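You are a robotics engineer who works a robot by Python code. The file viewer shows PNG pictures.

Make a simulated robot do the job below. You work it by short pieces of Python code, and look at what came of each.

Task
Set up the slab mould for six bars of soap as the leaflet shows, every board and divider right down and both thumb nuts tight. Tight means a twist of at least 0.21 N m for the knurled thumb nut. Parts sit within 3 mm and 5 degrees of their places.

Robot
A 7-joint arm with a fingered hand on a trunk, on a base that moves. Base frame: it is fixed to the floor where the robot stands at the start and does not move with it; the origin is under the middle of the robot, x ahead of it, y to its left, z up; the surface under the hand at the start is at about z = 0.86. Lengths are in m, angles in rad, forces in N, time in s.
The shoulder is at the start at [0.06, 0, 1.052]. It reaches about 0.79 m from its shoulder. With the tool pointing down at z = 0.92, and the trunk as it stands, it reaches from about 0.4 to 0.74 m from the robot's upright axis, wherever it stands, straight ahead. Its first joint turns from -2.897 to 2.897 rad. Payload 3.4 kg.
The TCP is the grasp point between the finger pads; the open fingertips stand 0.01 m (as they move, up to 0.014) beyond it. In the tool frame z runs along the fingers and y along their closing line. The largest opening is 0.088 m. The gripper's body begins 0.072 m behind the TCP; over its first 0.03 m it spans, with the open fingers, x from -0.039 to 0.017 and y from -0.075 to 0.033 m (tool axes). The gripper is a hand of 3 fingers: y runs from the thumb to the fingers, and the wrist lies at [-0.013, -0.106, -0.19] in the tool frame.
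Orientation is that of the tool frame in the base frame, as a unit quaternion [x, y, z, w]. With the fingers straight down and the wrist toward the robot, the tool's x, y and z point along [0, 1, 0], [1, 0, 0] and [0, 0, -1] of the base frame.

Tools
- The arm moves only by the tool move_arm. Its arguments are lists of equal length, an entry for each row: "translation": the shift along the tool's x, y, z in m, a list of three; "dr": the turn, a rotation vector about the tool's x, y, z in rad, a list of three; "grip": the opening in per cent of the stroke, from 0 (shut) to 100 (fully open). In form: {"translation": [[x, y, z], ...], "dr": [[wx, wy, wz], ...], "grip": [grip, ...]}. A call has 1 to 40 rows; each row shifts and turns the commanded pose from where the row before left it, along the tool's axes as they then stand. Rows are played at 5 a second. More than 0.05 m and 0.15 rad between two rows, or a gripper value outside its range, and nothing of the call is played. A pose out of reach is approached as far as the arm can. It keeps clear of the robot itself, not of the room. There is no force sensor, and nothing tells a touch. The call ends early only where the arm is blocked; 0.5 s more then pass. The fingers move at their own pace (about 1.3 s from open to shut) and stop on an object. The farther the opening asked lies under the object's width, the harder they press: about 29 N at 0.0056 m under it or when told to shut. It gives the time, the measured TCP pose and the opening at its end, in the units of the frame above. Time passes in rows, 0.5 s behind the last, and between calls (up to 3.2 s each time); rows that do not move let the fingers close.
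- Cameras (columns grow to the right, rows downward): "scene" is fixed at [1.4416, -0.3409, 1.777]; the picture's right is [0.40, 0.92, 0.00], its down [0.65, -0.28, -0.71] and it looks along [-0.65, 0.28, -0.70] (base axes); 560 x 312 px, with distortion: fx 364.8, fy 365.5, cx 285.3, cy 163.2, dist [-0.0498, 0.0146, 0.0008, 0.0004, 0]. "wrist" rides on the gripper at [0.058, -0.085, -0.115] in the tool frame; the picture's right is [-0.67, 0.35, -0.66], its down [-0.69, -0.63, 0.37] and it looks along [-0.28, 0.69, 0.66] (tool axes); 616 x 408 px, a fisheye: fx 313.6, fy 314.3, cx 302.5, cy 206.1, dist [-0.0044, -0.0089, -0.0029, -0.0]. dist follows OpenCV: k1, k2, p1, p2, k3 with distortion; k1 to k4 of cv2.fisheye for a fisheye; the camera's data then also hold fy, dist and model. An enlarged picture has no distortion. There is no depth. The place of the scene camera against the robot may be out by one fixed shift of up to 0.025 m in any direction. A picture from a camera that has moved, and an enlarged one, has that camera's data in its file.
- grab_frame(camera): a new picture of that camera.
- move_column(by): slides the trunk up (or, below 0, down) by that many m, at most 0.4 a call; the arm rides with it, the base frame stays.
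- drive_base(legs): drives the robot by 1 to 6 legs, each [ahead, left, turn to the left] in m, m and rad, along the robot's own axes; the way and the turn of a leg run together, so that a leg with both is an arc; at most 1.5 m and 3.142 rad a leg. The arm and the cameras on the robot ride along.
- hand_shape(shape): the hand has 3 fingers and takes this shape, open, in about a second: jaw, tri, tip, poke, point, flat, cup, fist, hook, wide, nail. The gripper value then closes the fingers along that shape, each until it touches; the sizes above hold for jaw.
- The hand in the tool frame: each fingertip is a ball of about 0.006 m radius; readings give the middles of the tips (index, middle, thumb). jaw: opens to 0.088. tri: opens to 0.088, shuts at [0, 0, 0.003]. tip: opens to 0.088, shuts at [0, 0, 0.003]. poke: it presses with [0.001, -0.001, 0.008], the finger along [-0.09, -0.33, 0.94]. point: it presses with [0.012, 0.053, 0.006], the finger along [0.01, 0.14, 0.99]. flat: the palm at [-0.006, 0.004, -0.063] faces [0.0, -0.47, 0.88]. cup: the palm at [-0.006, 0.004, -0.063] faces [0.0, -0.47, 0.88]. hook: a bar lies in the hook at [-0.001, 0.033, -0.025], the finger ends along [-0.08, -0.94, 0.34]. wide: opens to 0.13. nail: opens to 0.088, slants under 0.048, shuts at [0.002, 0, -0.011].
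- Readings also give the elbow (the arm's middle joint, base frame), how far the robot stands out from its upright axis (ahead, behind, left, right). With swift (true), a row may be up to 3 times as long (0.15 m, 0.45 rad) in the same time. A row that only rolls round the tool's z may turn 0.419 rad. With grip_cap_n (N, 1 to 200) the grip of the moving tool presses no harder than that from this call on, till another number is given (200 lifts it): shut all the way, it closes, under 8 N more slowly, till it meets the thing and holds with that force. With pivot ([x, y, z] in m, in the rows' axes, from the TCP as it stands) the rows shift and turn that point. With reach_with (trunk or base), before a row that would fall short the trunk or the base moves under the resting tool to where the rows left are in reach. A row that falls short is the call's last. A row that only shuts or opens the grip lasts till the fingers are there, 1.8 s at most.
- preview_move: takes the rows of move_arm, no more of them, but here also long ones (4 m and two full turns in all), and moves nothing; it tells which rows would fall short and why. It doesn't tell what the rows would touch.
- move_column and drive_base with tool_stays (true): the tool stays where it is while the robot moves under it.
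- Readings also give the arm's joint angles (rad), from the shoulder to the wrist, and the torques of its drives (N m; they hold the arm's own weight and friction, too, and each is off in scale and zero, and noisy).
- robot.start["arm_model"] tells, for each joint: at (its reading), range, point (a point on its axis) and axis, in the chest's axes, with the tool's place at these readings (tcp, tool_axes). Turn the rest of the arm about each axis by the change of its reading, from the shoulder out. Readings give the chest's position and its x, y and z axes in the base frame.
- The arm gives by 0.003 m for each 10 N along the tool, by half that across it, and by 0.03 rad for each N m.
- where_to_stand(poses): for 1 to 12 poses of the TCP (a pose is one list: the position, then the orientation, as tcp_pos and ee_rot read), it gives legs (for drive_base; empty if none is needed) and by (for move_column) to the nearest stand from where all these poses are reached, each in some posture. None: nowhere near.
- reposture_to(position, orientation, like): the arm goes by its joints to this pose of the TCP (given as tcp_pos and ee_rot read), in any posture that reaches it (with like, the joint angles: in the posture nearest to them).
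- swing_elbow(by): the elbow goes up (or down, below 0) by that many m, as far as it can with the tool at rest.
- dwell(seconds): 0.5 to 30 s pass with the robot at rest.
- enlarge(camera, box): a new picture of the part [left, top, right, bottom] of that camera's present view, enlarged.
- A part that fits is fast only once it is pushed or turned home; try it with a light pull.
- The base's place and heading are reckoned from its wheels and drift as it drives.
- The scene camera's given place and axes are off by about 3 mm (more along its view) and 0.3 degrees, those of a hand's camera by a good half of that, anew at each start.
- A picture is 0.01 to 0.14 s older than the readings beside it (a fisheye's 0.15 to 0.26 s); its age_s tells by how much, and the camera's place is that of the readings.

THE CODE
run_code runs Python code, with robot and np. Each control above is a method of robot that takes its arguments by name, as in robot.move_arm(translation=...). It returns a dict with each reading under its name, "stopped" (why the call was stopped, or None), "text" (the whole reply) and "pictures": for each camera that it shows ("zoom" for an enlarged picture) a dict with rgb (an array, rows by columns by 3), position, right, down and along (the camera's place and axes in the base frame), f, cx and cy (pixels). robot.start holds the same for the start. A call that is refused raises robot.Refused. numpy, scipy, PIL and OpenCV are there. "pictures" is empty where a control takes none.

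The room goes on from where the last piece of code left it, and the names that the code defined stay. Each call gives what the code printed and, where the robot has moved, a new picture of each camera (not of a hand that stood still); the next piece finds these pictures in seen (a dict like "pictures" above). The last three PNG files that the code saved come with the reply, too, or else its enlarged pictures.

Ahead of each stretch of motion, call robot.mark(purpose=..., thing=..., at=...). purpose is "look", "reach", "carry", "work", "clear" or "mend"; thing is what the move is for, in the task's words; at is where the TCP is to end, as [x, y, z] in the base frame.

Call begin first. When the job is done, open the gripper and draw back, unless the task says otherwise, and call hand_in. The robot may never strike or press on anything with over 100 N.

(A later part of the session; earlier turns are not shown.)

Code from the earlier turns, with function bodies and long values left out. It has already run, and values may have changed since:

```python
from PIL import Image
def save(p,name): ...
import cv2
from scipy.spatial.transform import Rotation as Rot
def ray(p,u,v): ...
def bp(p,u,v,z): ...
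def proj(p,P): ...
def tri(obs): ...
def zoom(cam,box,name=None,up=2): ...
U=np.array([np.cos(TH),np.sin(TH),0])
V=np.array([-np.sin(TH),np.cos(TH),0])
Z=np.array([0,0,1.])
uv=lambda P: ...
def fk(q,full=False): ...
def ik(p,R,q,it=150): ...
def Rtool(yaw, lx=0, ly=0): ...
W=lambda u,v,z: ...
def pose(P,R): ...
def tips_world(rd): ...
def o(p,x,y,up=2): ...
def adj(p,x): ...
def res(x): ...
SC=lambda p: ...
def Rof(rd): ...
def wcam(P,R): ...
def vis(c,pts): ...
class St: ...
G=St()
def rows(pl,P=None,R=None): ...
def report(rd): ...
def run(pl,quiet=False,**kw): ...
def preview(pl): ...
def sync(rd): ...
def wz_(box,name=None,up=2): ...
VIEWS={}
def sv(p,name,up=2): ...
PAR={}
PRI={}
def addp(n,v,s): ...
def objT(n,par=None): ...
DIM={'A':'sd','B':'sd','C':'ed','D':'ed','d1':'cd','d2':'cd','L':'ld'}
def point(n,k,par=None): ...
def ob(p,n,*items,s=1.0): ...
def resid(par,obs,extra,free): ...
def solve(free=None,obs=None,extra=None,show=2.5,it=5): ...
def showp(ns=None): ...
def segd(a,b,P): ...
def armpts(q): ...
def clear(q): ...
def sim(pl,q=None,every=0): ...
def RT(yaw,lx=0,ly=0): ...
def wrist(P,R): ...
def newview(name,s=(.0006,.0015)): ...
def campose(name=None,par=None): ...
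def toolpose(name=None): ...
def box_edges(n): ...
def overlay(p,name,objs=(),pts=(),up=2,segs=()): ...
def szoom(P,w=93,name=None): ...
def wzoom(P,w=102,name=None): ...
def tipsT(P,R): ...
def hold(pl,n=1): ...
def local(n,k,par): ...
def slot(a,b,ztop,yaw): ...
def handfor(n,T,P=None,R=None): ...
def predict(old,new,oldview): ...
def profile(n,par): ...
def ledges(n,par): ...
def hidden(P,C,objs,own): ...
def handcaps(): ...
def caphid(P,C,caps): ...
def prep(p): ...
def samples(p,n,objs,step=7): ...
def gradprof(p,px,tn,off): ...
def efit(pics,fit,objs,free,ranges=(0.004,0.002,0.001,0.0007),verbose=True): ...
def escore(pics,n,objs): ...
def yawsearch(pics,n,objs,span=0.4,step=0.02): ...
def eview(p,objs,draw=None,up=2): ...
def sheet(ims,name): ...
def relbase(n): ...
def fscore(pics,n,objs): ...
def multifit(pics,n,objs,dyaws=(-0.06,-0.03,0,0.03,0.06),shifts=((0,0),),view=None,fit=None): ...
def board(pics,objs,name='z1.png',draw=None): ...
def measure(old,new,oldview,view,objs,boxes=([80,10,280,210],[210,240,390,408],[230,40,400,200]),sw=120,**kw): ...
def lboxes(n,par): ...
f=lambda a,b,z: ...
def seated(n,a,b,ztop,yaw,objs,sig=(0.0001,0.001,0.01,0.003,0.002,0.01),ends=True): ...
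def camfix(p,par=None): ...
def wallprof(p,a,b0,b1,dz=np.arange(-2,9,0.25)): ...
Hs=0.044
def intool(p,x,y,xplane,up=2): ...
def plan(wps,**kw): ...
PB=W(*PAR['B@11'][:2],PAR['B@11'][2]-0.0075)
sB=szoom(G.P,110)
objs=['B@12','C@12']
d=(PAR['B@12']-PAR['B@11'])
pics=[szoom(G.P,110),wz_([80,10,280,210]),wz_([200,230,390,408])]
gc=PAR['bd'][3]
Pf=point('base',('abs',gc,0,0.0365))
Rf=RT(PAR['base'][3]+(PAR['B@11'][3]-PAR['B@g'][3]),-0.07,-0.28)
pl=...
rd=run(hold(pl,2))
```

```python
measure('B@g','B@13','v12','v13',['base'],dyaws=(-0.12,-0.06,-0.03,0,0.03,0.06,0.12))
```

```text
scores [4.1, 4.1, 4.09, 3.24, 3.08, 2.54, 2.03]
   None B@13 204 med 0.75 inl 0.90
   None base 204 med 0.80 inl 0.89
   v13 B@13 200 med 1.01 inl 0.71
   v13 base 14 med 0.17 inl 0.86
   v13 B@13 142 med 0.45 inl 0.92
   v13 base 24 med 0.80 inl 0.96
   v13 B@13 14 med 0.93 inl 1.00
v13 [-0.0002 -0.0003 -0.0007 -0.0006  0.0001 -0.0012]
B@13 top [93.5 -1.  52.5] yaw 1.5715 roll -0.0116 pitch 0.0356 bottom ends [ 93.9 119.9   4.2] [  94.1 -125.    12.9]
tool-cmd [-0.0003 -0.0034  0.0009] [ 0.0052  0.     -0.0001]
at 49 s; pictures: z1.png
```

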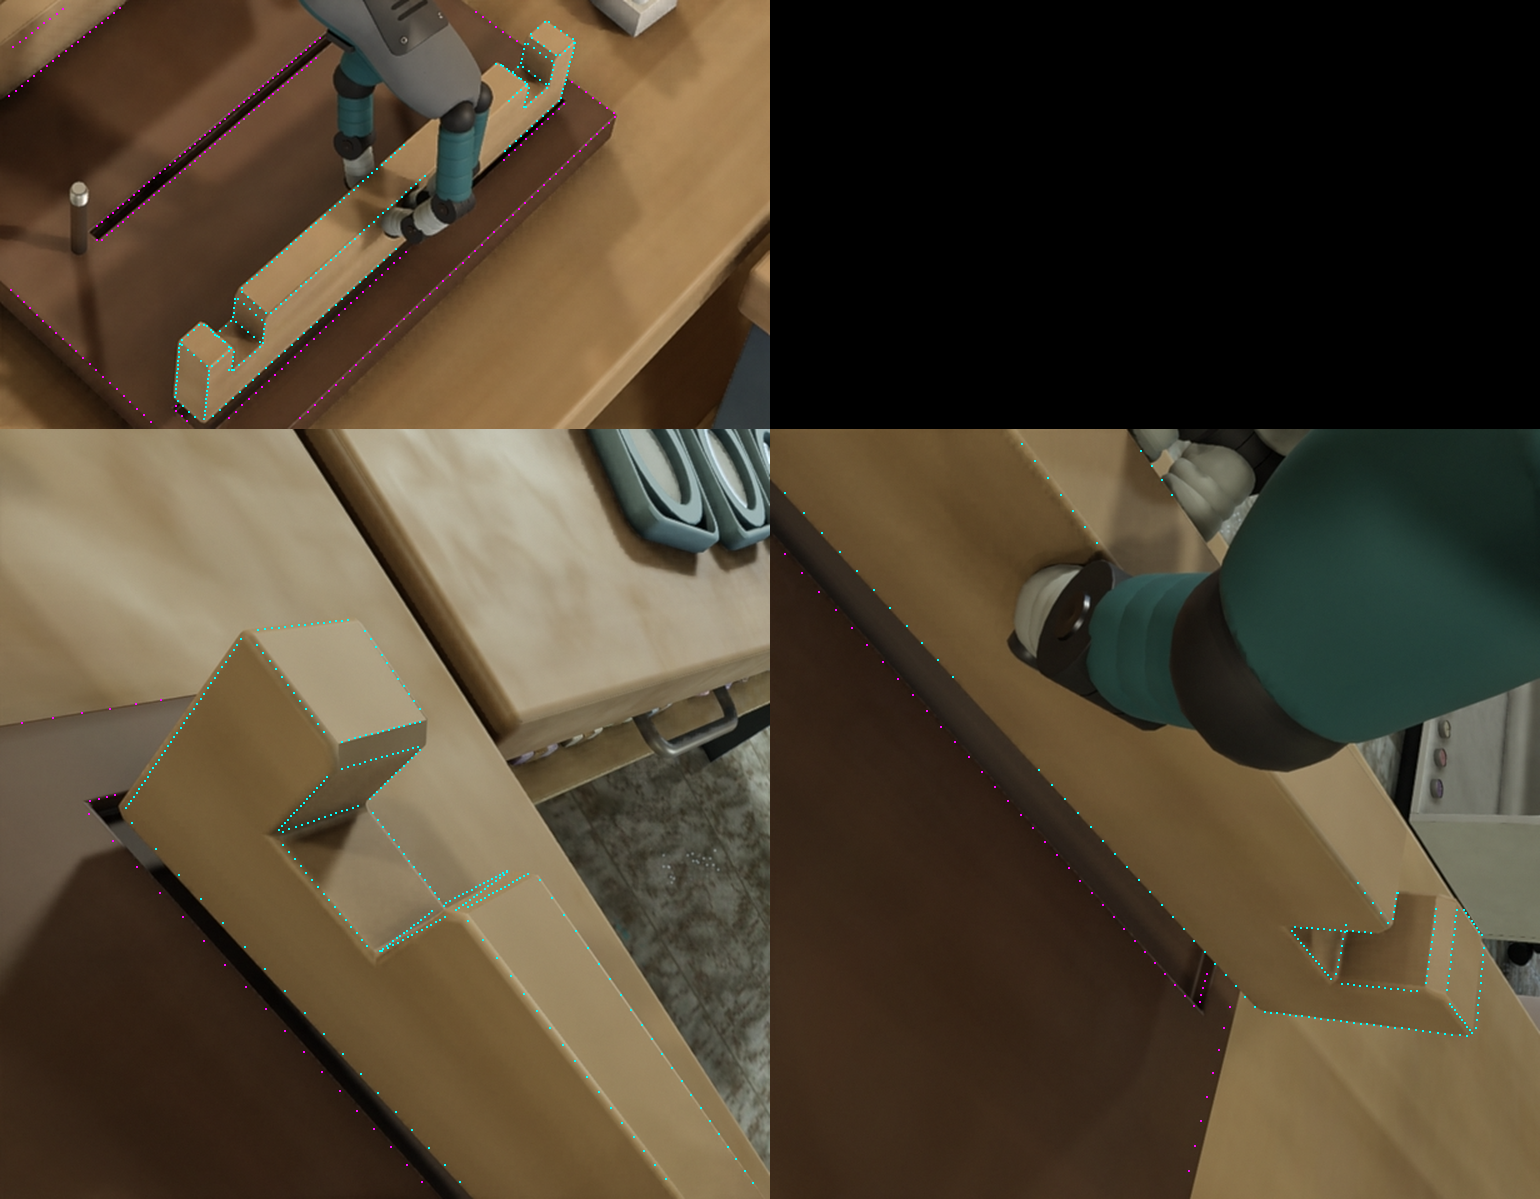

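```python
G.brg=0.0015
def efit(pics,fit,objs,free,ranges=(0.004,0.002,0.001,0.0007),verbose=True):
    for rg in ranges:
        M=[]
        for p in pics:
            for n in fit:
                I,S,px,tn,ppm=samples(p,n,objs)
                if len(I)==0: continue
                Rg=np.maximum(2.2,(rg if p.get('view') or n in free else min(rg,0.001))*ppm)
                u=np.linspace(-1,1,41);off=Rg[:,None]*u;g,nr=gradprof(p,px,tn,off)
                pk=(g>=np.roll(g,1,1))&(g>=np.roll(g,-1,1));pk[:,[0,-1]]=False
                sc=np.where(pk,np.minimum(g,30)**0.7*np.exp(-u**2*0.8),0);j=sc.argmax(1);ar=np.arange(len(j));gm=g[ar,j];ok=(sc[ar,j]>0)&(gm>3.0)
                m=px+off[ar,j][:,None]*nr
                if ok.any(): M.append((p,n,I[ok],S[ok],m[ok],nr[ok],np.hypot(0.6,0.00022*ppm[ok]),np.minimum(1,gm[ok]/12)))
        ix=np.cumsum([0]+[len(PAR[n]) for n in free])
        def un(x):
            par=dict(PAR)
            for i,n in enumerate(free): par[n]=x[ix[i]:ix[i+1]]
            return par
        def f(x):
            par=un(x);r=[];cc={};ee={}
            for p,n,I,S,m,nr,sg,w in M:
                if id(p) not in cc: cc[id(p)]=camfix(p,par)
                if n not in ee: ee[n]=objT(n,par)+(ledges(n,par),)
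                t,R,E=ee[n];P=t+(E[I,0]+S[:,None]*(E[I,1]-E[I,0]))@R.T
                r.append(((proj(cc[id(p)],P)-m)*nr).sum(1)/sg)
            return np.concatenate(r+[(par[n]-PRI[n][0])/PRI[n][1] for n in free])
        w0=np.concatenate([m[7] for m in M]);nm=len(w0);x=np.concatenate([PAR[n] for n in free])
        for k in range(4):
            r=f(x);J=np.stack([(f(x+1e-6*np.eye(len(x))[i])-r)/1e-6 for i in range(len(x))],1)
            w=np.ones(len(r));s=max(1.0,1.2*np.median(abs(r[:nm])));w[:nm]=0.4*np.sqrt(w0)/np.sqrt(1+(r[:nm]/s)**2)
            x=x+np.linalg.lstsq(J*w[:,None],-r*w,rcond=None)[0]
        PAR.update({k:v.copy() for k,v in un(x).items()})
    r=f(x);Jw=J*w[:,None];sd=np.sqrt(np.diag(np.linalg.inv(Jw.T@Jw)));G.sd.update({n:sd[ix[i]:ix[i+1]] for i,n in enumerate(free)})
    if verbose:
        k=0;txt=[]
        for m in M:
            rr=r[k:k+len(m[2])];k+=len(m[2])
            if len(rr)>8: txt.append('%s/%s n%d %.2f'%(m[0].get('view') or 'sc',m[1],len(rr),np.median(abs(rr))))
        print('  ',' | '.join(txt))
BOX=([60,10,280,230],[210,240,390,408],[230,40,400,200],[0,200,208,408])
def refit(new,view,objs,pics,dyaws=(-0.03,0,0.03)):
    ob_=[new]+objs;PRI[view]=(np.zeros(6),np.array([.0012]*3+[.003]*3));wp=[p for p in pics if p.get('view')]
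    efit(wp,objs,ob_,[view],ranges=(0.004,0.0025,0.0015),verbose=False)
    multifit(pics,new,ob_,view=view,fit=ob_,dyaws=dyaws);efit(pics,ob_,ob_,[new,view],ranges=(0.002,0.001,0.0007))
    print(view,PAR[view]);relbase(new);board(pics,ob_);G.pics=pics
    Pt,Rt=toolpose();print('tool-cmd',uv(Pt-G.P),uv(Rot.from_matrix(Rt@G.R.T).as_rotvec()))
def measure(old,new,oldview,view,objs,boxes=BOX,sw=120,**kw):
    newview(view);predict(old,new,oldview)
    pics=[szoom(point(new,(0,0,-0.6)),sw)]+[wz_(b) for b in boxes];refit(new,view,objs,pics,**kw)
refit('B@13','v13',['base','Af'],G.pics+[wz_(BOX[3])])
```

```text
scores [4.15, 4.15, 4.15]
   sc/B@13 n201 0.70 | sc/base n203 0.80 | v13/B@13 n196 0.96 | v13/base n26 0.34 | v13/B@13 n148 0.44 | v13/base n40 0.56 | v13/B@13 n14 0.75 | v13/B@13 n46 0.56 | v13/base n123 0.55
   sc/B@13 n202 0.71 | sc/base n203 0.80 | v13/B@13 n196 0.96 | v13/base n26 0.35 | v13/B@13 n148 0.42 | v13/base n39 0.62 | v13/B@13 n14 0.75 | v13/B@13 n46 0.55 | v13/base n121 0.47
v13 [-0.0007  0.0001 -0.002  -0.0006 -0.0014 -0.0017]
B@13 top [93.2 -0.5 51.6] yaw 1.5716 roll -0.0131 pitch 0.0354 bottom ends [ 93.6 120.5   3.3] [  93.8 -124.5   11.9]
tool-cmd [-0.0005 -0.0029 -0.0001] [ 0.0045 -0.0014 -0.0006]
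at 49 s; pictures: z1.png
```

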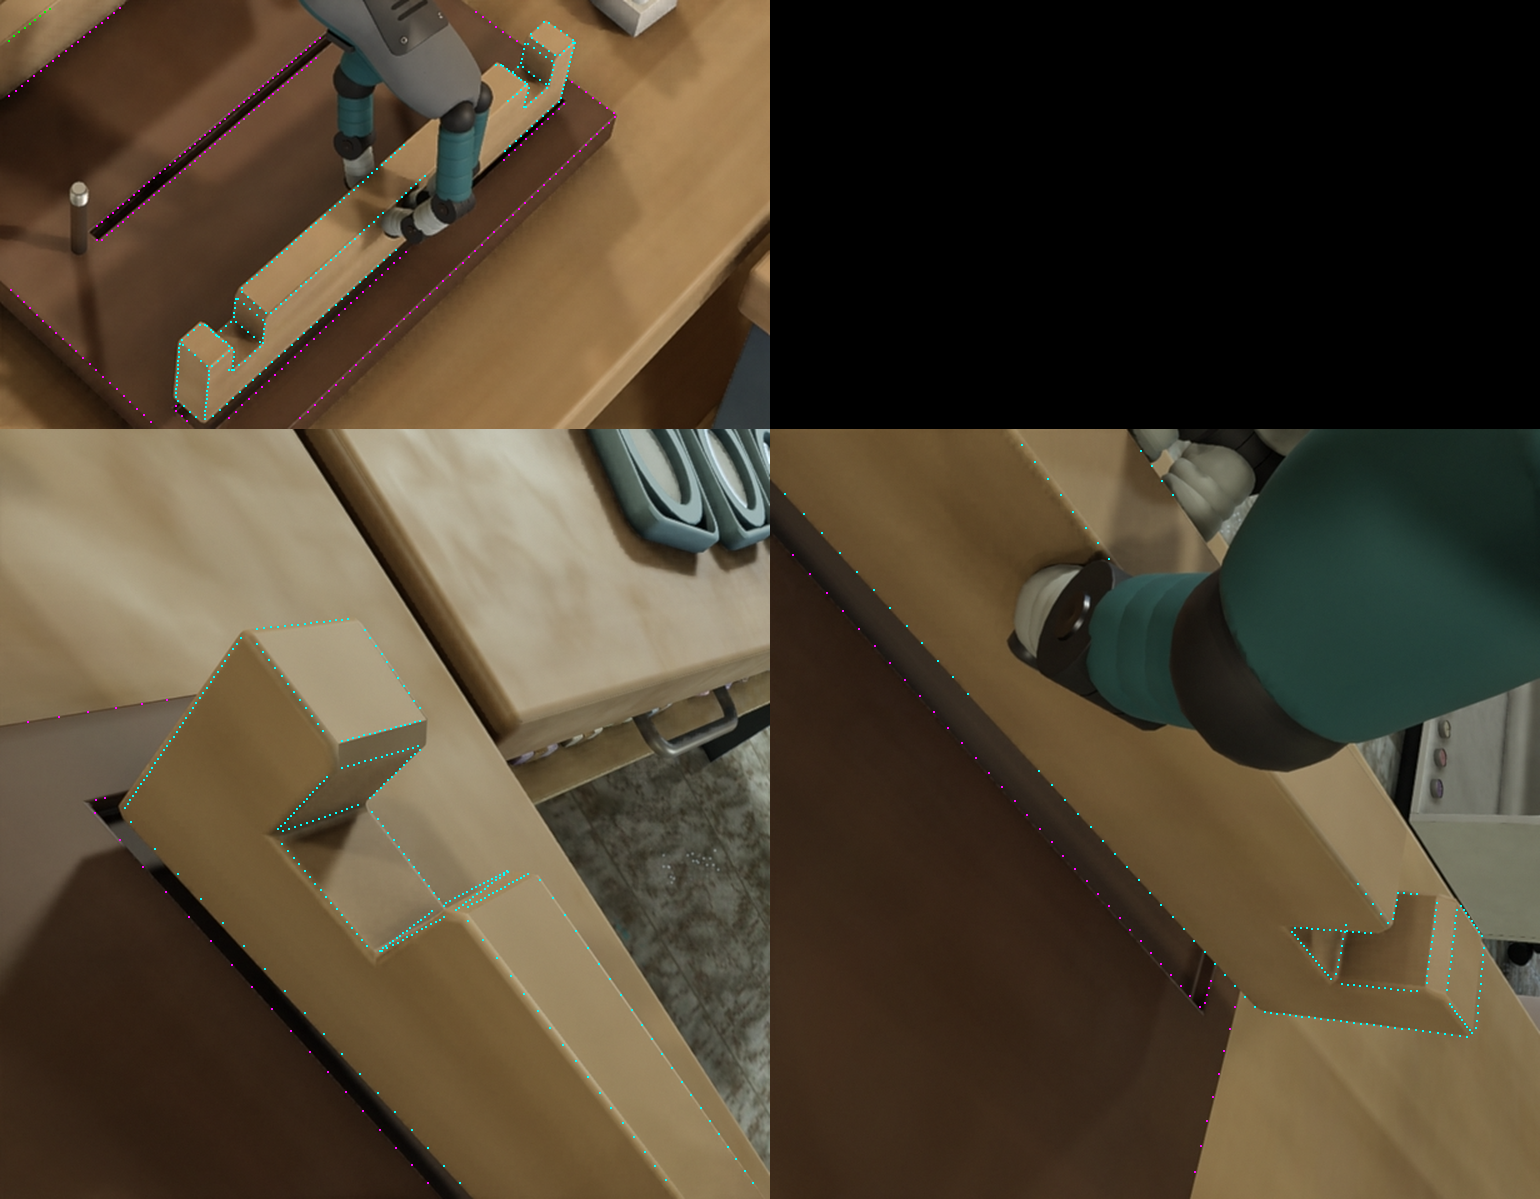

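```python
P_,R_=handfor('B@13',slot(gc,0,Hs+0.003,np.pi/2))
pl=hold(plan([(P_,R_,None,0.15)],nmin=3))
pl+=plan([(P_-0.008*Z,None,None,0.06)],P=P_,R=R_);sim(pl)
rd=run(hold(pl,2));print(rd['fingertips'])
```

```text
rows 12 q [ 0.18  1.24  0.13  0.66 -0.4   0.54  0.01] err 0.0001 clear 0.119 cam 0.287 ext 0.563
t 52.3 stopped None uvz [ 0.9162 -0.3554  0.9169] err mm(uvz) [-1.5119 -1.1155  1.1272] rot err [-0.004   0.0033  0.0031] gap 0.014
  q [0.182, 1.23, 0.138, 0.658, -0.394, 0.546, -0.002] tau [-0.25, -13.42, 0.65, -5.09, -0.12, -0.35, 0.02] elbow [ 0.4943 -0.302   1.1612] chest z 1.1052
[[0.0057, 0.0127, 0.0027], [-0.0102, 0.0133, 0.0028], [-0.0001, -0.0134, 0.0034]]
at 52 s; pictures: scene, wrist
```

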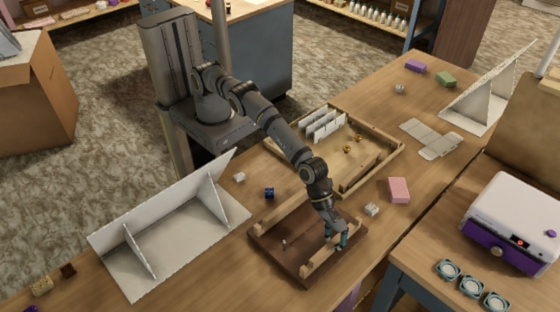

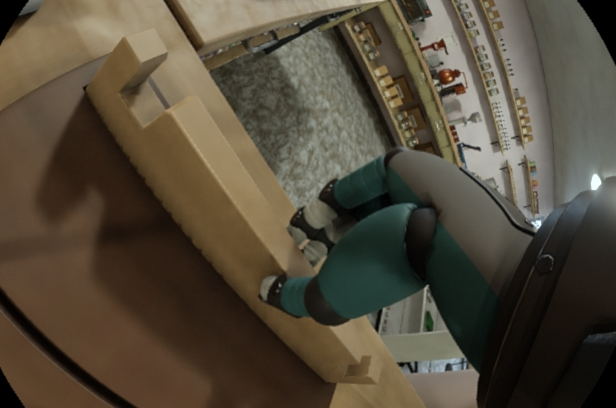

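```python
measure('B@13','B@14','v13','v14',['base','Af'])
```

```text
scores [4.05, 4.05, 4.05]
   sc/B@14 n161 0.53 | sc/base n204 0.82 | v14/B@14 n190 0.64 | v14/base n33 0.23 | v14/B@14 n107 0.49 | v14/base n38 0.11 | v14/B@14 n15 0.15 | v14/B@14 n19 1.20 | v14/base n106 0.22
   sc/B@14 n161 0.53 | sc/base n204 0.82 | v14/B@14 n190 0.64 | v14/base n33 0.20 | v14/B@14 n107 0.50 | v14/base n38 0.11 | v14/B@14 n15 0.15 | v14/B@14 n19 1.21 | v14/base n106 0.21
v14 [-0.0004  0.0004 -0.0011 -0.0041  0.0024 -0.0009]
B@14 top [93.6 -0.1 39.7] yaw 1.5698 roll 0.0073 pitch 0.0004 bottom ends [ 93.4 122.4  -4.3] [  93.1 -122.7   -4.2]
tool-cmd [-0.0002 -0.0018  0.0001] [-0.0053  0.0049  0.0018]
at 52 s; pictures: z1.png
```

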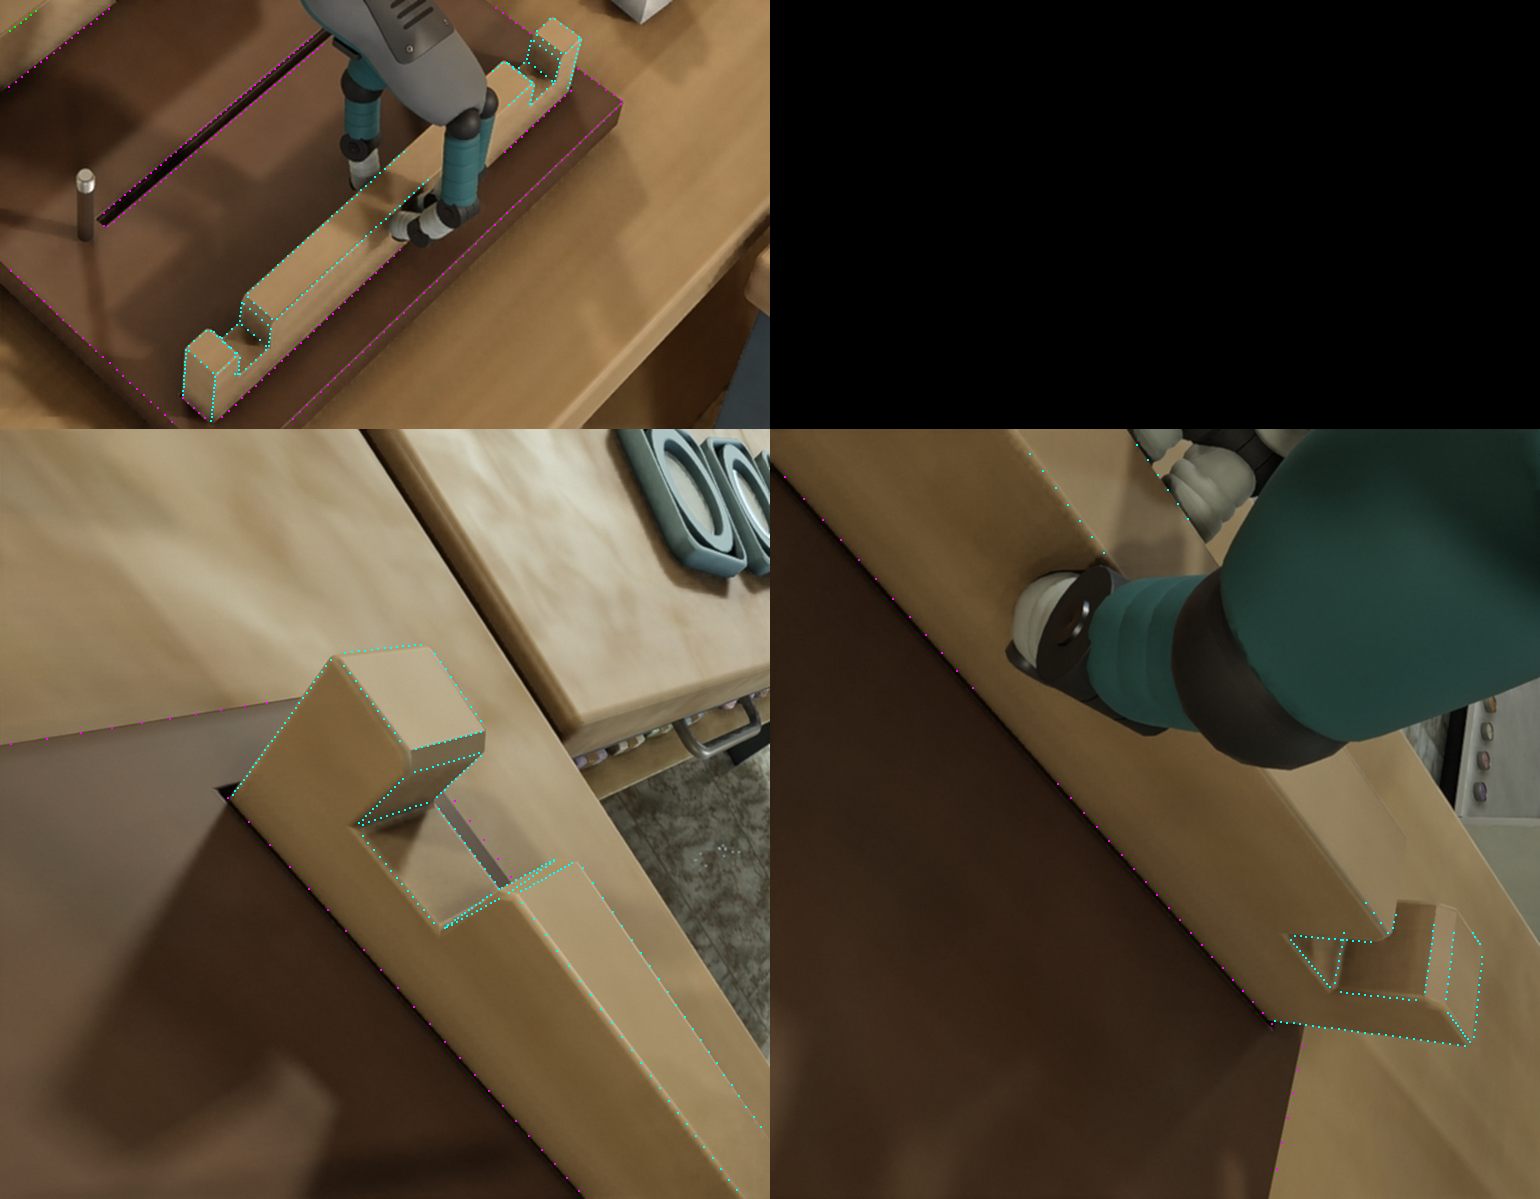

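```python
addp('Bf',np.r_[uv(slot(gc,0,0.04,0)[0]),PAR['base'][3]+np.pi/2],0.001);DIM['Bf']='sd'
G.P=G.P+W(-0.0002,-0.0008,0)
def grasp_at(n,R,depth=0.0105): return point(n,('abs',0,0,-depth))-R@np.array([-0.001,0,0.003])
robot.mark(purpose='clear',thing='second notched side board',at=[float(a) for a in G.P+0.05*Z])
run([[G.P,G.R,31]],quiet=True)
RC=RT(PAR['C@11'][3]-np.pi/2,0,0.22);PC=grasp_at('C@11',RC)
pl=plan([(G.P+0.02*Z,None,31,0.4),(G.P+0.05*Z-0.005*U,None,None,0.8),(PC+0.06*Z,RC,None),(PC+0.03*Z,None,None,0.5)]);q=sim(pl)
Rs1=RT(PAR['base'][3]-np.pi/2,0,0.22);Ps1=point('base',('abs',0,-0.098,0.0325))
sim(plan([(PC,None,None),(PC+0.09*Z,None,None),(Ps1+0.075*Z,Rs1,None),(Ps1,None,None)],P=PC+0.03*Z,R=RC),q,every=4)
robot.mark(purpose='reach',thing='first holed end board',at=[float(a) for a in PC])
rd=run(hold(pl))
```

```text
rows 15 q [-0.24  0.74  0.12  1.5  -0.28  0.24  0.58] err 0.0001 clear 0.118 cam 0.274 ext 0.563
0 [-0.24  0.75  0.11  1.5  -0.28  0.22  0.58] 0.0001 [0.287 0.424]
4 [-0.23  0.6   0.09  1.52 -0.26  0.36  0.63] 0.0 [0.293 0.402]
8 [-0.37  0.56 -0.27  1.6  -0.32  0.39  1.05] 0.0 [0.252 0.333]
12 [-0.36  0.67 -0.49  1.48 -0.29  0.56  1.33] 0.0 [0.202 0.273]
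16 [-0.18  0.91 -0.58  1.11 -0.18  0.86  1.52] 0.0001 [0.162 0.248]
20 [-0.1   1.12 -0.58  0.99 -0.14  0.84  1.65] 0.0001 [0.134 0.264]
rows 21 q [-0.1   1.12 -0.58  0.99 -0.14  0.84  1.65] err 0.0001 clear 0.134 cam 0.248 ext 0.536
t 57.3 stopped None uvz [ 0.7766 -0.0441  0.9321] err mm(uvz) [-1.9001  1.2031  2.0608] rot err [-0.0005  0.0026 -0.0066] gap 0.0264
  q [-0.223, 0.733, 0.138, 1.501, -0.318, 0.248, 0.614] tau [-0.45, -11.92, 0.33, -4.51, -0.15, -0.55, 0.07] elbow [ 0.4333 -0.2148  1.2773] chest z 1.1073
at 57 s; pictures: scene, wrist
```

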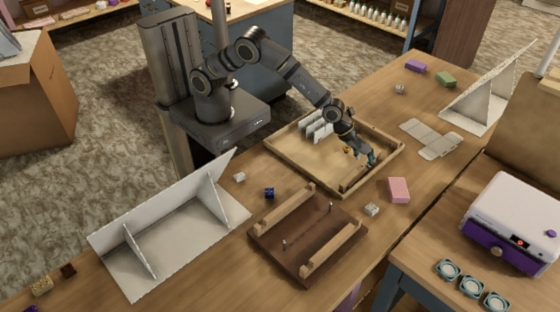

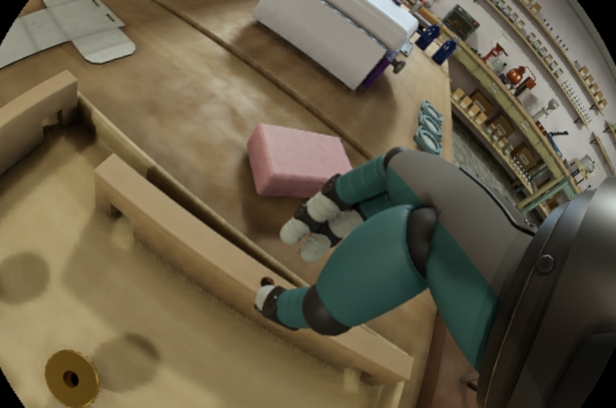

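```python
def precheck(old,new,view,others=(),extra=(),boxes=BOX[:2],sw=110):
    newview(view,s=(0.0012,0.003));addp(new,PAR[old][:4],[0.003,0.003,0.0003,0.03])
    pics=[szoom(point(new,(0,0,-0.3)),sw)]+[wz_(b) for b in boxes];objs=[new]+list(others)
    efit(pics,objs,objs,[new,view]+list(extra),ranges=(0.004,0.0025,0.0015,0.001,0.0007));print(new,PAR[new],'moved',(PAR[new]-PAR[old][:4]),'score',fscore(pics,new,objs));showp(list(extra)+[view])
    Pt,Rt=toolpose();print('tool-cmd',uv(Pt-G.P),uv(Rot.from_matrix(Rt@G.R.T).as_rotvec()));board(pics,objs);G.pics=pics
PRI['ed']=(PAR['ed'].copy(),np.array([0.0005,0.0003,0.0002]))
precheck('C@11','C@15','v15',extra=['ed','en'])
pf=seated('B@f',gc,0,0.040,np.pi/2,['base'])
```

```text
sc/C@15 n125 0.50 | v15/C@15 n88 0.35 | v15/C@15 n101 0.29
C@15 [ 0.7788 -0.046   0.9074  1.6482] moved [ 0.0003 -0.0003  0.0001  0.0039] score 3.7495123165263253
ed [0.1181 0.0087 0.0399] +- [0.0003 0.0001 0.0002]
en [0.084  0.103  0.0207] +- [0.0003 0.0003 0.0004]
v15 [ 0.0001  0.0012 -0.0003  0.0016  0.001   0.0001] +- [0.0006 0.0007 0.0005 0.0024 0.0024 0.0018]
tool-cmd [0.0002 0.0014 0.0025] [-0.0003  0.0011 -0.0065]
   sc/B@f n151 0.31 | sc/B@f n163 0.44
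B@f top [93.7  0.1 39.7] yaw 1.5686 roll -0.0000 pitch -0.0022 bottom ends [ 94.  122.7  -4. ] [  93.4 -122.4   -4.5]
at 57 s; pictures: z1.png
```

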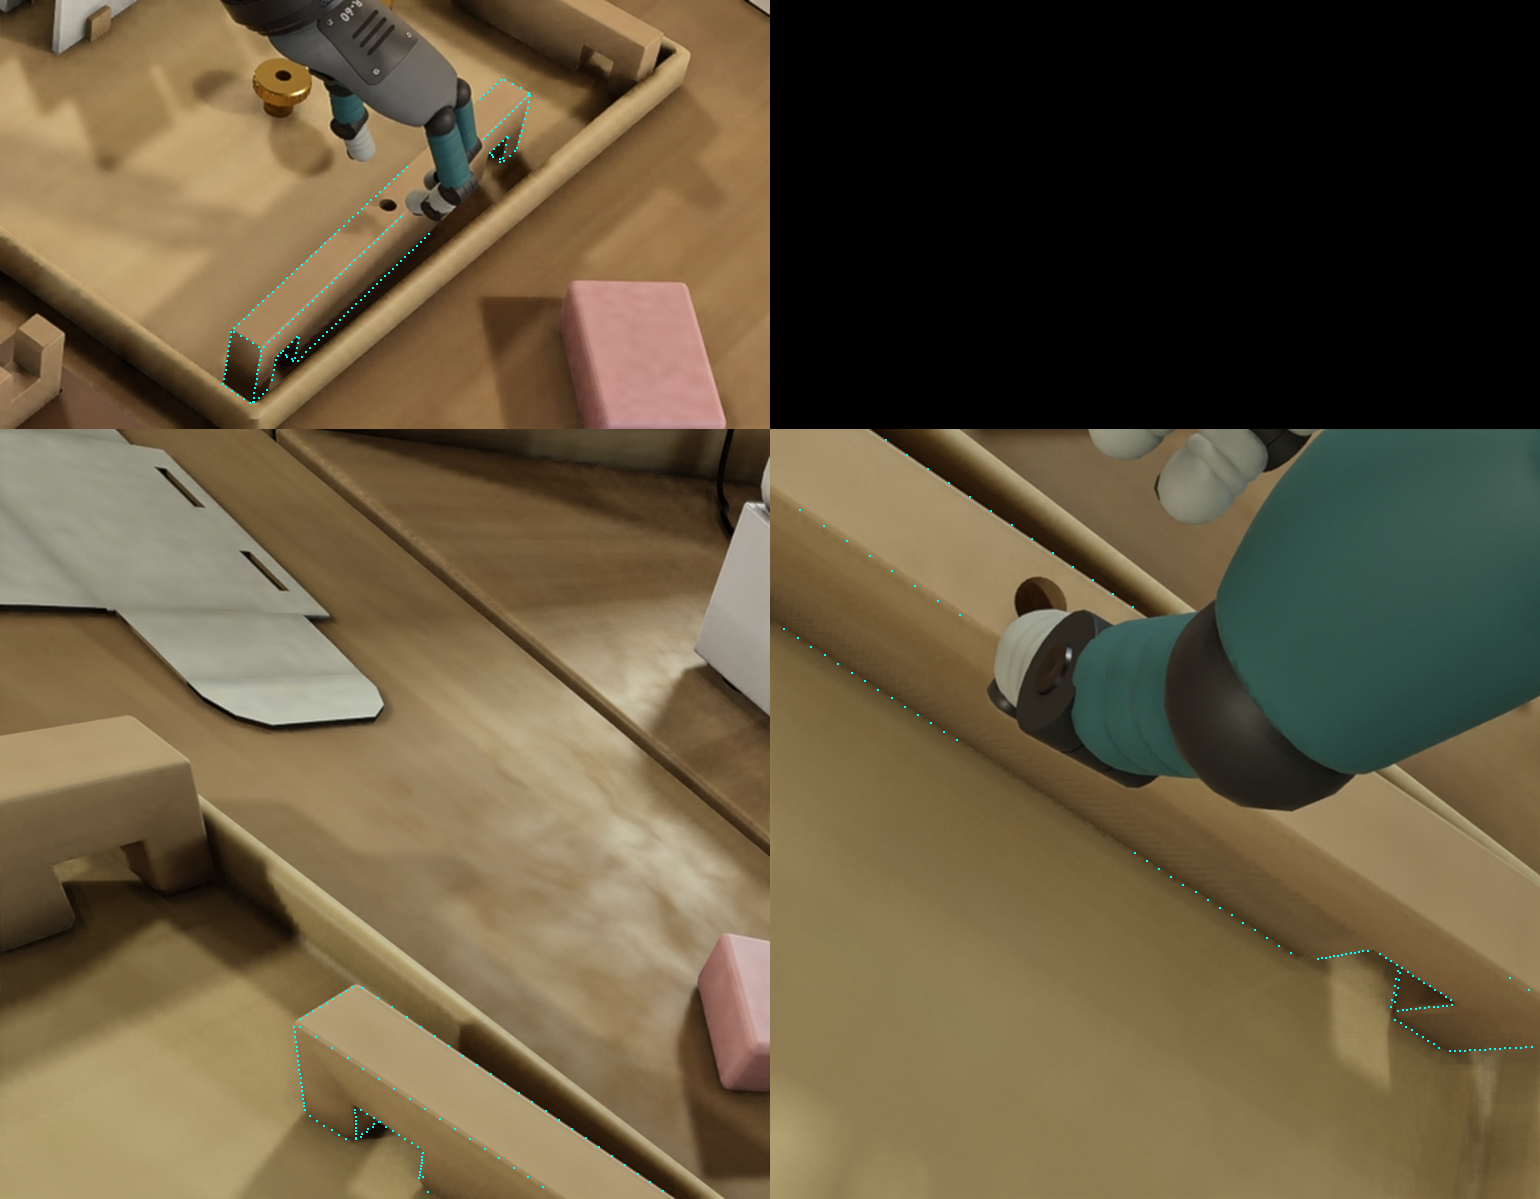

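```python
PAR['ed'][1]=0.0085;PRI['ed']=(PAR['ed'].copy(),np.full(3,1e-4))
def descend_grip(n,R,grip,open_=None,depth=0.0105,comp=0.8,others=(),nrows=5,**kw):
    Pt,Rt=toolpose();P=grasp_at(n,R,depth)-comp*(Pt-G.P);Rc=Rot.from_rotvec([0,0,-comp*Rot.from_matrix(Rt@G.R.T).as_rotvec()[2]]).as_matrix()@R
    rd=run(hold(plan([(P,Rc,open_,0.3)])))
    s=szoom(point(n,(0,0,-0.3)),110);m=n+'x';addp(m,PAR[n],[0.003,0.003,0.0003,0.03]);objs=[m]+list(others)
    efit([s],[m],objs,[m],ranges=(0.003,0.0015,0.001));d=PAR[m]-PAR[n];sc=fscore([s],m,objs);print('moved',d,sc)
    if abs(d[:2]).max()<0.0015 and sc>2.9:
        rd=run([[G.P,G.R,grip]]*nrows,**kw);print(rd['fingertips'])
    else: print('NOT closed')
    sheet([eview(s,objs,up=1.25),eview(szoom(point(n,(0,0,-0.3)),110),objs,up=1.25)],'z1.png')
RC=RT(PAR['C@15'][3]-np.pi/2,0,0.22)
descend_grip('C@15',RC,14.5,depth=0.010)
```

```text
t 58.7 stopped None uvz [ 0.7788 -0.0479  0.901 ] err mm(uvz) [ 0.1763 -1.0802  2.3982] rot err [ 0.0011  0.003  -0.0084] gap 0.0264
  q [-0.227, 0.806, 0.12, 1.491, -0.325, 0.183, 0.609] tau [-0.1, -11.54, 0.41, -4.28, -0.11, -0.48, 0.05] elbow [ 0.4448 -0.212   1.263 ] chest z 1.1073
   sc/C@15x n133 0.54
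moved [-0.0002  0.0004  0.     -0.0014] 3.7561334461446756
t 60.9 stopped None uvz [ 0.7788 -0.048   0.901 ] err mm(uvz) [ 0.105  -1.2671  2.3982] rot err [ 0.0011  0.003  -0.0084] gap 0.0137
  q [-0.227, 0.806, 0.12, 1.492, -0.325, 0.182, 0.609] tau [-0.43, -11.98, 0.56, -4.5, -0.06, -0.51, 0.1] elbow [ 0.4448 -0.212   1.263 ] chest z 1.1073
[[0.0053, 0.0107, 0.0046], [-0.0088, 0.0121, 0.0035], [0.0005, -0.016, 0.0018]]
at 61 s; pictures: scene, wrist, z1.png
```

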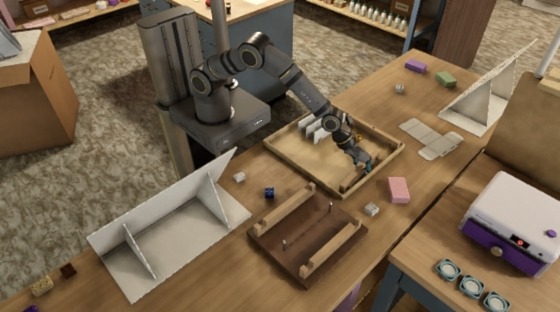

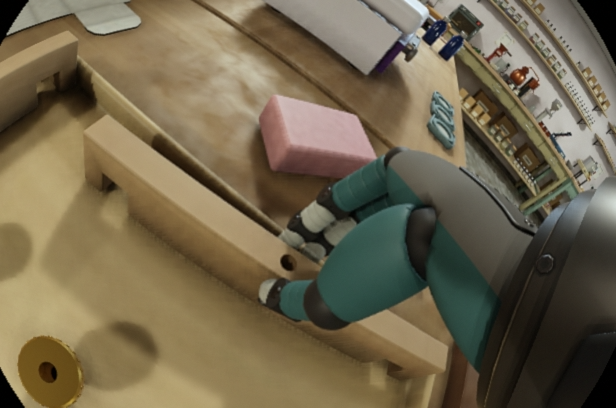

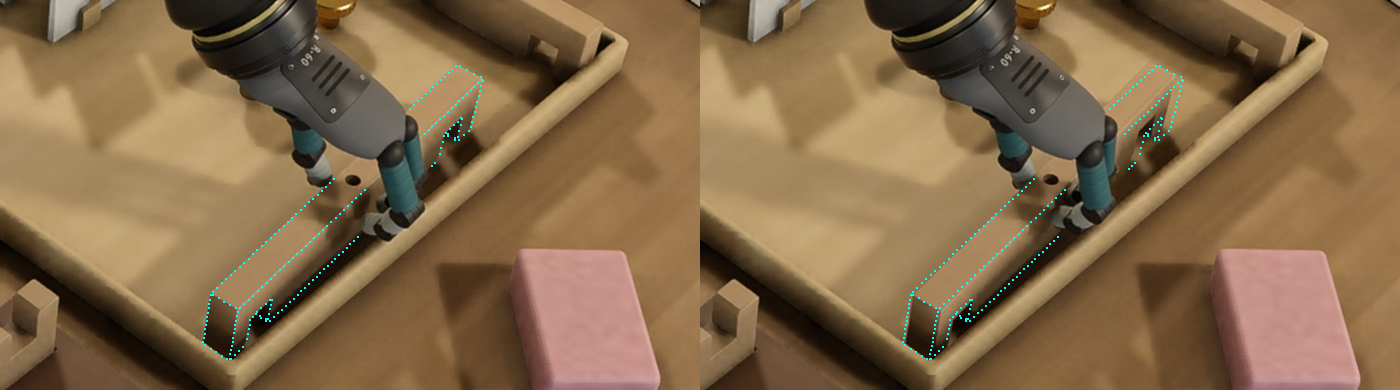

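```python
newview('v16',s=(0.0012,0.003));addp('C@g',np.r_[PAR['C@15'],0,0],[.003,.003,.0005,.1,.1,.02])
B2=([50,70,270,290],[290,260,470,408],[200,180,370,350],[0,200,208,408])
pics=[szoom(G.P,110)]+[wz_(b) for b in B2[:3]];efit(pics,['C@g'],['C@g'],['C@g','v16']);showp(['C@g','v16'])
sb=PAR['bd'][8];sh=PAR['bd'][9]
P_,R_=handfor('C@g',slot(0,-sb,0.04+sh+0.008,0))
pl=plan([(G.P+0.012*Z,None,None,0.15),(G.P+0.095*Z,None,None,0.6),(P_+0.018*Z,R_,None,0.8),(P_,None,None,0.3)]);sim(pl)
robot.mark(purpose='carry',thing='first holed end board',at=[float(a) for a in P_-0.056*Z])
rd=run(hold(pl,2));print(rd['fingertips'],clear(np.array(rd['joint angles'])));sheet([eview(pics[2],['C@g'],up=0.5)],'z1.png')
```

```text
sc/C@g n129 0.84 | v16/C@g n149 0.56 | v16/C@g n33 0.73 | v16/C@g n43 0.56
C@g [ 0.7783 -0.0463  0.9077  1.6727  0.021   0.0038] +- [0.0003 0.0005 0.0004 0.0016 0.0047 0.0034]
v16 [-0.0005  0.001  -0.0003  0.0011  0.0004  0.0009] +- [0.0005 0.0007 0.0005 0.0027 0.0027 0.0021]
rows 27 q [-0.1   1.03 -0.56  0.97 -0.21  0.94  1.64] err 0.0001 clear 0.146 cam 0.249 ext 0.538
t 67.3 stopped None uvz [ 0.8243 -0.4562  0.9722] err mm(uvz) [-0.2187 -1.3928  1.3872] rot err [-0.003   0.0046  0.0023] gap 0.0133
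  q [-0.101, 1.031, -0.578, 0.96, -0.187, 0.944, 1.62] tau [-0.15, -13.5, -2.63, -4.64, -0.57, -0.24, 0.06] elbow [ 0.4757 -0.2571  1.2174] chest z 1.1073
[[0.0053, 0.0107, 0.0046], [-0.0091, 0.0123, 0.0027], [-0.0003, -0.0154, 0.0019]] (np.float64(0.14561706031542007), np.float64(0.253632329695423))
at 67 s; pictures: scene, wrist, z1.png
```

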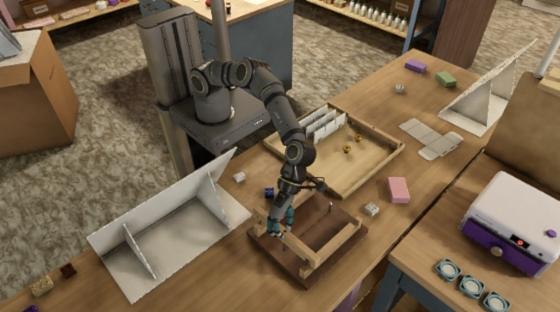

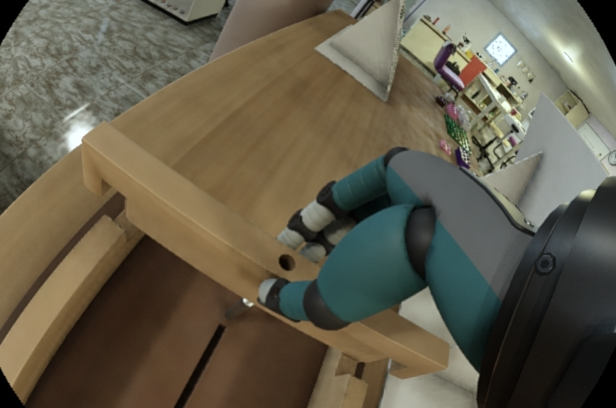

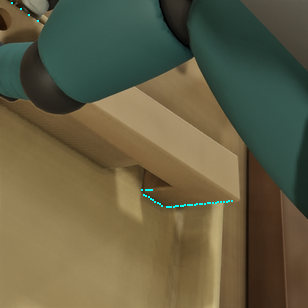

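```python
measure('C@g','C@17','v16','v17',['base','Af','Bf'],boxes=B2,dyaws=(-0.1,-0.05,0,0.05,0.1))
```

```text
scores [4.04, 4.03, 4.03, 3.76, 2.04]
   sc/C@17 n175 0.34 | sc/base n163 0.65 | sc/Af n34 2.01 | sc/Bf n65 0.47 | v17/C@17 n147 0.33 | v17/base n35 1.67 | v17/Bf n72 0.55 | v17/C@17 n11 0.70 | v17/base n18 1.93 | v17/Af n61 0.62 | v17/C@17 n43 0.46 | v17/base n19 1.03 | v17/C@17 n51 0.43 | v17/base n138 0.96 | v17/Bf n71 0.58
   sc/C@17 n175 0.32 | sc/base n163 0.65 | sc/Af n34 2.01 | sc/Bf n65 0.47 | v17/C@17 n147 0.37 | v17/base n35 1.68 | v17/Bf n71 0.55 | v17/C@17 n12 0.70 | v17/base n18 1.89 | v17/Af n61 0.54 | v17/C@17 n43 0.48 | v17/base n19 1.02 | v17/C@17 n51 0.44 | v17/base n138 0.96 | v17/Bf n71 0.63
v17 [ 0.0003 -0.0003 -0.0005 -0.0009 -0.0029  0.0017]
C@17 top [  2.7 -97.6  95.9] yaw 0.0189 roll -0.0182 pitch 0.0269 bottom ends [119.6 -96.1  52.8] [-116.4 -100.5   59.2]
tool-cmd [ 0.0018 -0.0023  0.0013] [-0.0052  0.0007  0.0027]
at 67 s; pictures: z1.png
```

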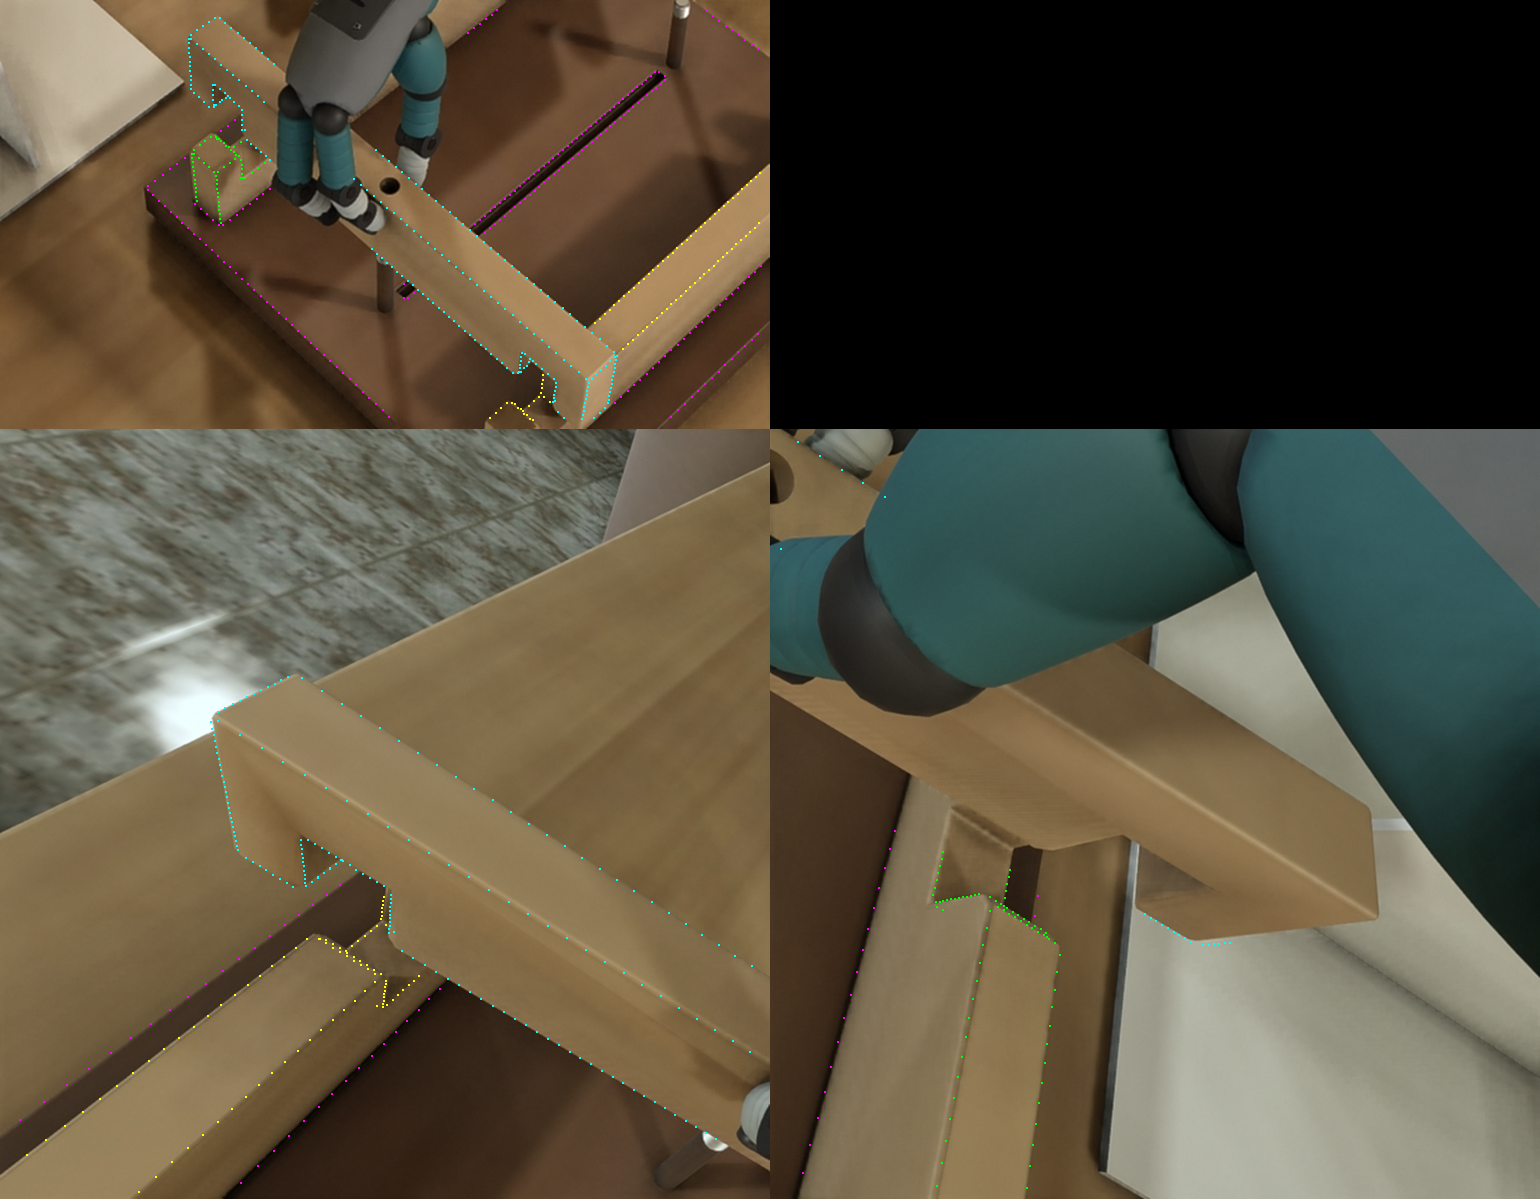

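```python
MASK2=np.zeros((408,616),np.uint8)
cv2.fillPoly(MASK2,[np.array([(252,290),(262,276),(300,272),(312,272),(318,262),(300,260),(278,240),(278,228),(295,210),(325,180),(385,150),(410,147),(460,170),(510,215),(545,222),(565,200),(616,175),(616,408),(478,408),(478,372),(455,345),(427,286),(395,304),(345,329),(325,334),(305,328),(280,326),(252,306)])],1)
MASK2=cv2.dilate(MASK2,np.ones((7,7),np.uint8))
_samples=samples
G.filled=set(['g'])
_ledges=ledges
def ledges(n,par):
    E=_ledges(n,par)
    if n=='base':
        keep=list(range(4))+([] if 'g' in G.filled else list(range(4,12)))+([] if 'm' in G.filled else list(range(12,16)));return E[keep]
    return E
def samples(p,n,objs,step=7):
    prep(p)
    if not p.get('view'): return _samples(p,n,objs,step)
    p['caps']=[];I,S,px,tn,ppm=_samples(p,n,objs,step)
    if len(I)==0: return I,S,px,tn,ppm
    d=np.stack([(px[:,0]-p['cx'])/p['f'],(px[:,1]-p['cy'])/p['f'],np.ones(len(px))],1)@np.stack([p['right'],p['down'],p['along']]);Wv=VIEWS[p['view']]['W']
    q=proj(Wv,Wv['position']+d);ok=MASK2[np.clip(q[:,1].astype(int),0,407),np.clip(q[:,0].astype(int),0,615)]==0
    return I[ok],S[ok],px[ok],tn[ok],ppm[ok]
for n in ('Af','Bf'): PRI[n]=(PAR[n].copy(),np.array([0.0007,0.0007,0.0003,0.004]))
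objs=['C@17','base','Af','Bf'];pics=G.pics+[szoom(point('Af',(0.3,0,-0.3)),93),szoom(point('Bf',(0,0,-0.3)),93)]
efit(pics,objs,objs,['C@17','v17','Af','Bf'],ranges=(0.002,0.001,0.0007));print(PAR['v17'])
for n in ('C@17','Af','Bf'): relbase(n)
pz=wzoom(point('base',('s',-1)),102);sz=szoom(point('base',('s',-1)),93)
def circ(c,r,n=24): t=np.linspace(0,2*np.pi,n+1);P=c+r*(np.cos(t)[:,None]*U+np.sin(t)[:,None]*V);return list(zip(P[:-1],P[1:]))
def dots(p,pts,up=1.25,col=(255,0,0),im=None):
    im=np.array(Image.fromarray(p['rgb']).resize((int(p['rgb'].shape[1]*up),int(p['rgb'].shape[0]*up)),Image.LANCZOS)) if im is None else im
    for x,y in (proj(camfix(p),np.array(pts))+.5)*up-.5:
        if 0<=x<im.shape[1] and 0<=y<im.shape[0]: im[int(round(y)):int(round(y))+2,int(round(x)):int(round(x))+2]=col
    return im
cp=lambda c,r:[a for a,b in circ(c,r)]
pts=cp(point('base',('s',-1)),0.003)+cp(point('base',('abs',0,-sb,0)),0.004)+cp(point('C@17',(0,0,0)),0.0045)
sheet([dots(pz,pts),dots(sz,pts,3)[100:870,500:1200]],'z1.png')
```

```text
sc/C@17 n177 0.44 | sc/base n124 0.82 | sc/Af n34 0.59 | sc/Bf n64 0.35 | v17/C@17 n148 0.37 | v17/base n20 0.49 | v17/Bf n72 0.45 | v17/C@17 n119 0.58 | v17/Af n73 0.36 | v17/C@17 n47 0.31 | v17/base n17 0.17 | v17/C@17 n44 0.40 | v17/base n89 0.68 | v17/Bf n70 0.83 | sc/C@17 n62 0.43 | sc/base n54 0.78 | sc/Af n15 0.54 | sc/C@17 n135 0.45 | sc/base n110 0.92 | sc/Bf n166 0.30
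[ 0.0003  0.0001  0.0006 -0.0004 -0.0028 -0.0018]
C@17 top [  2.8 -97.6  96. ] yaw 0.0174 roll -0.0163 pitch 0.0237 bottom ends [119.9 -96.3  53.3] [-116.2 -100.4   58.9]
Af top [-94.1   0.4  40. ] yaw 1.5658 roll 0.0000 pitch 0.0000 bottom ends [-93.4 122.9  -4. ] [ -94.7 -122.2   -4. ]
Bf top [93.9 -0.4 40.5] yaw 1.5696 roll 0.0000 pitch 0.0000 bottom ends [ 94.1 122.2  -3.5] [  93.8 -123.    -3.5]
at 67 s; pictures: z1.png
```

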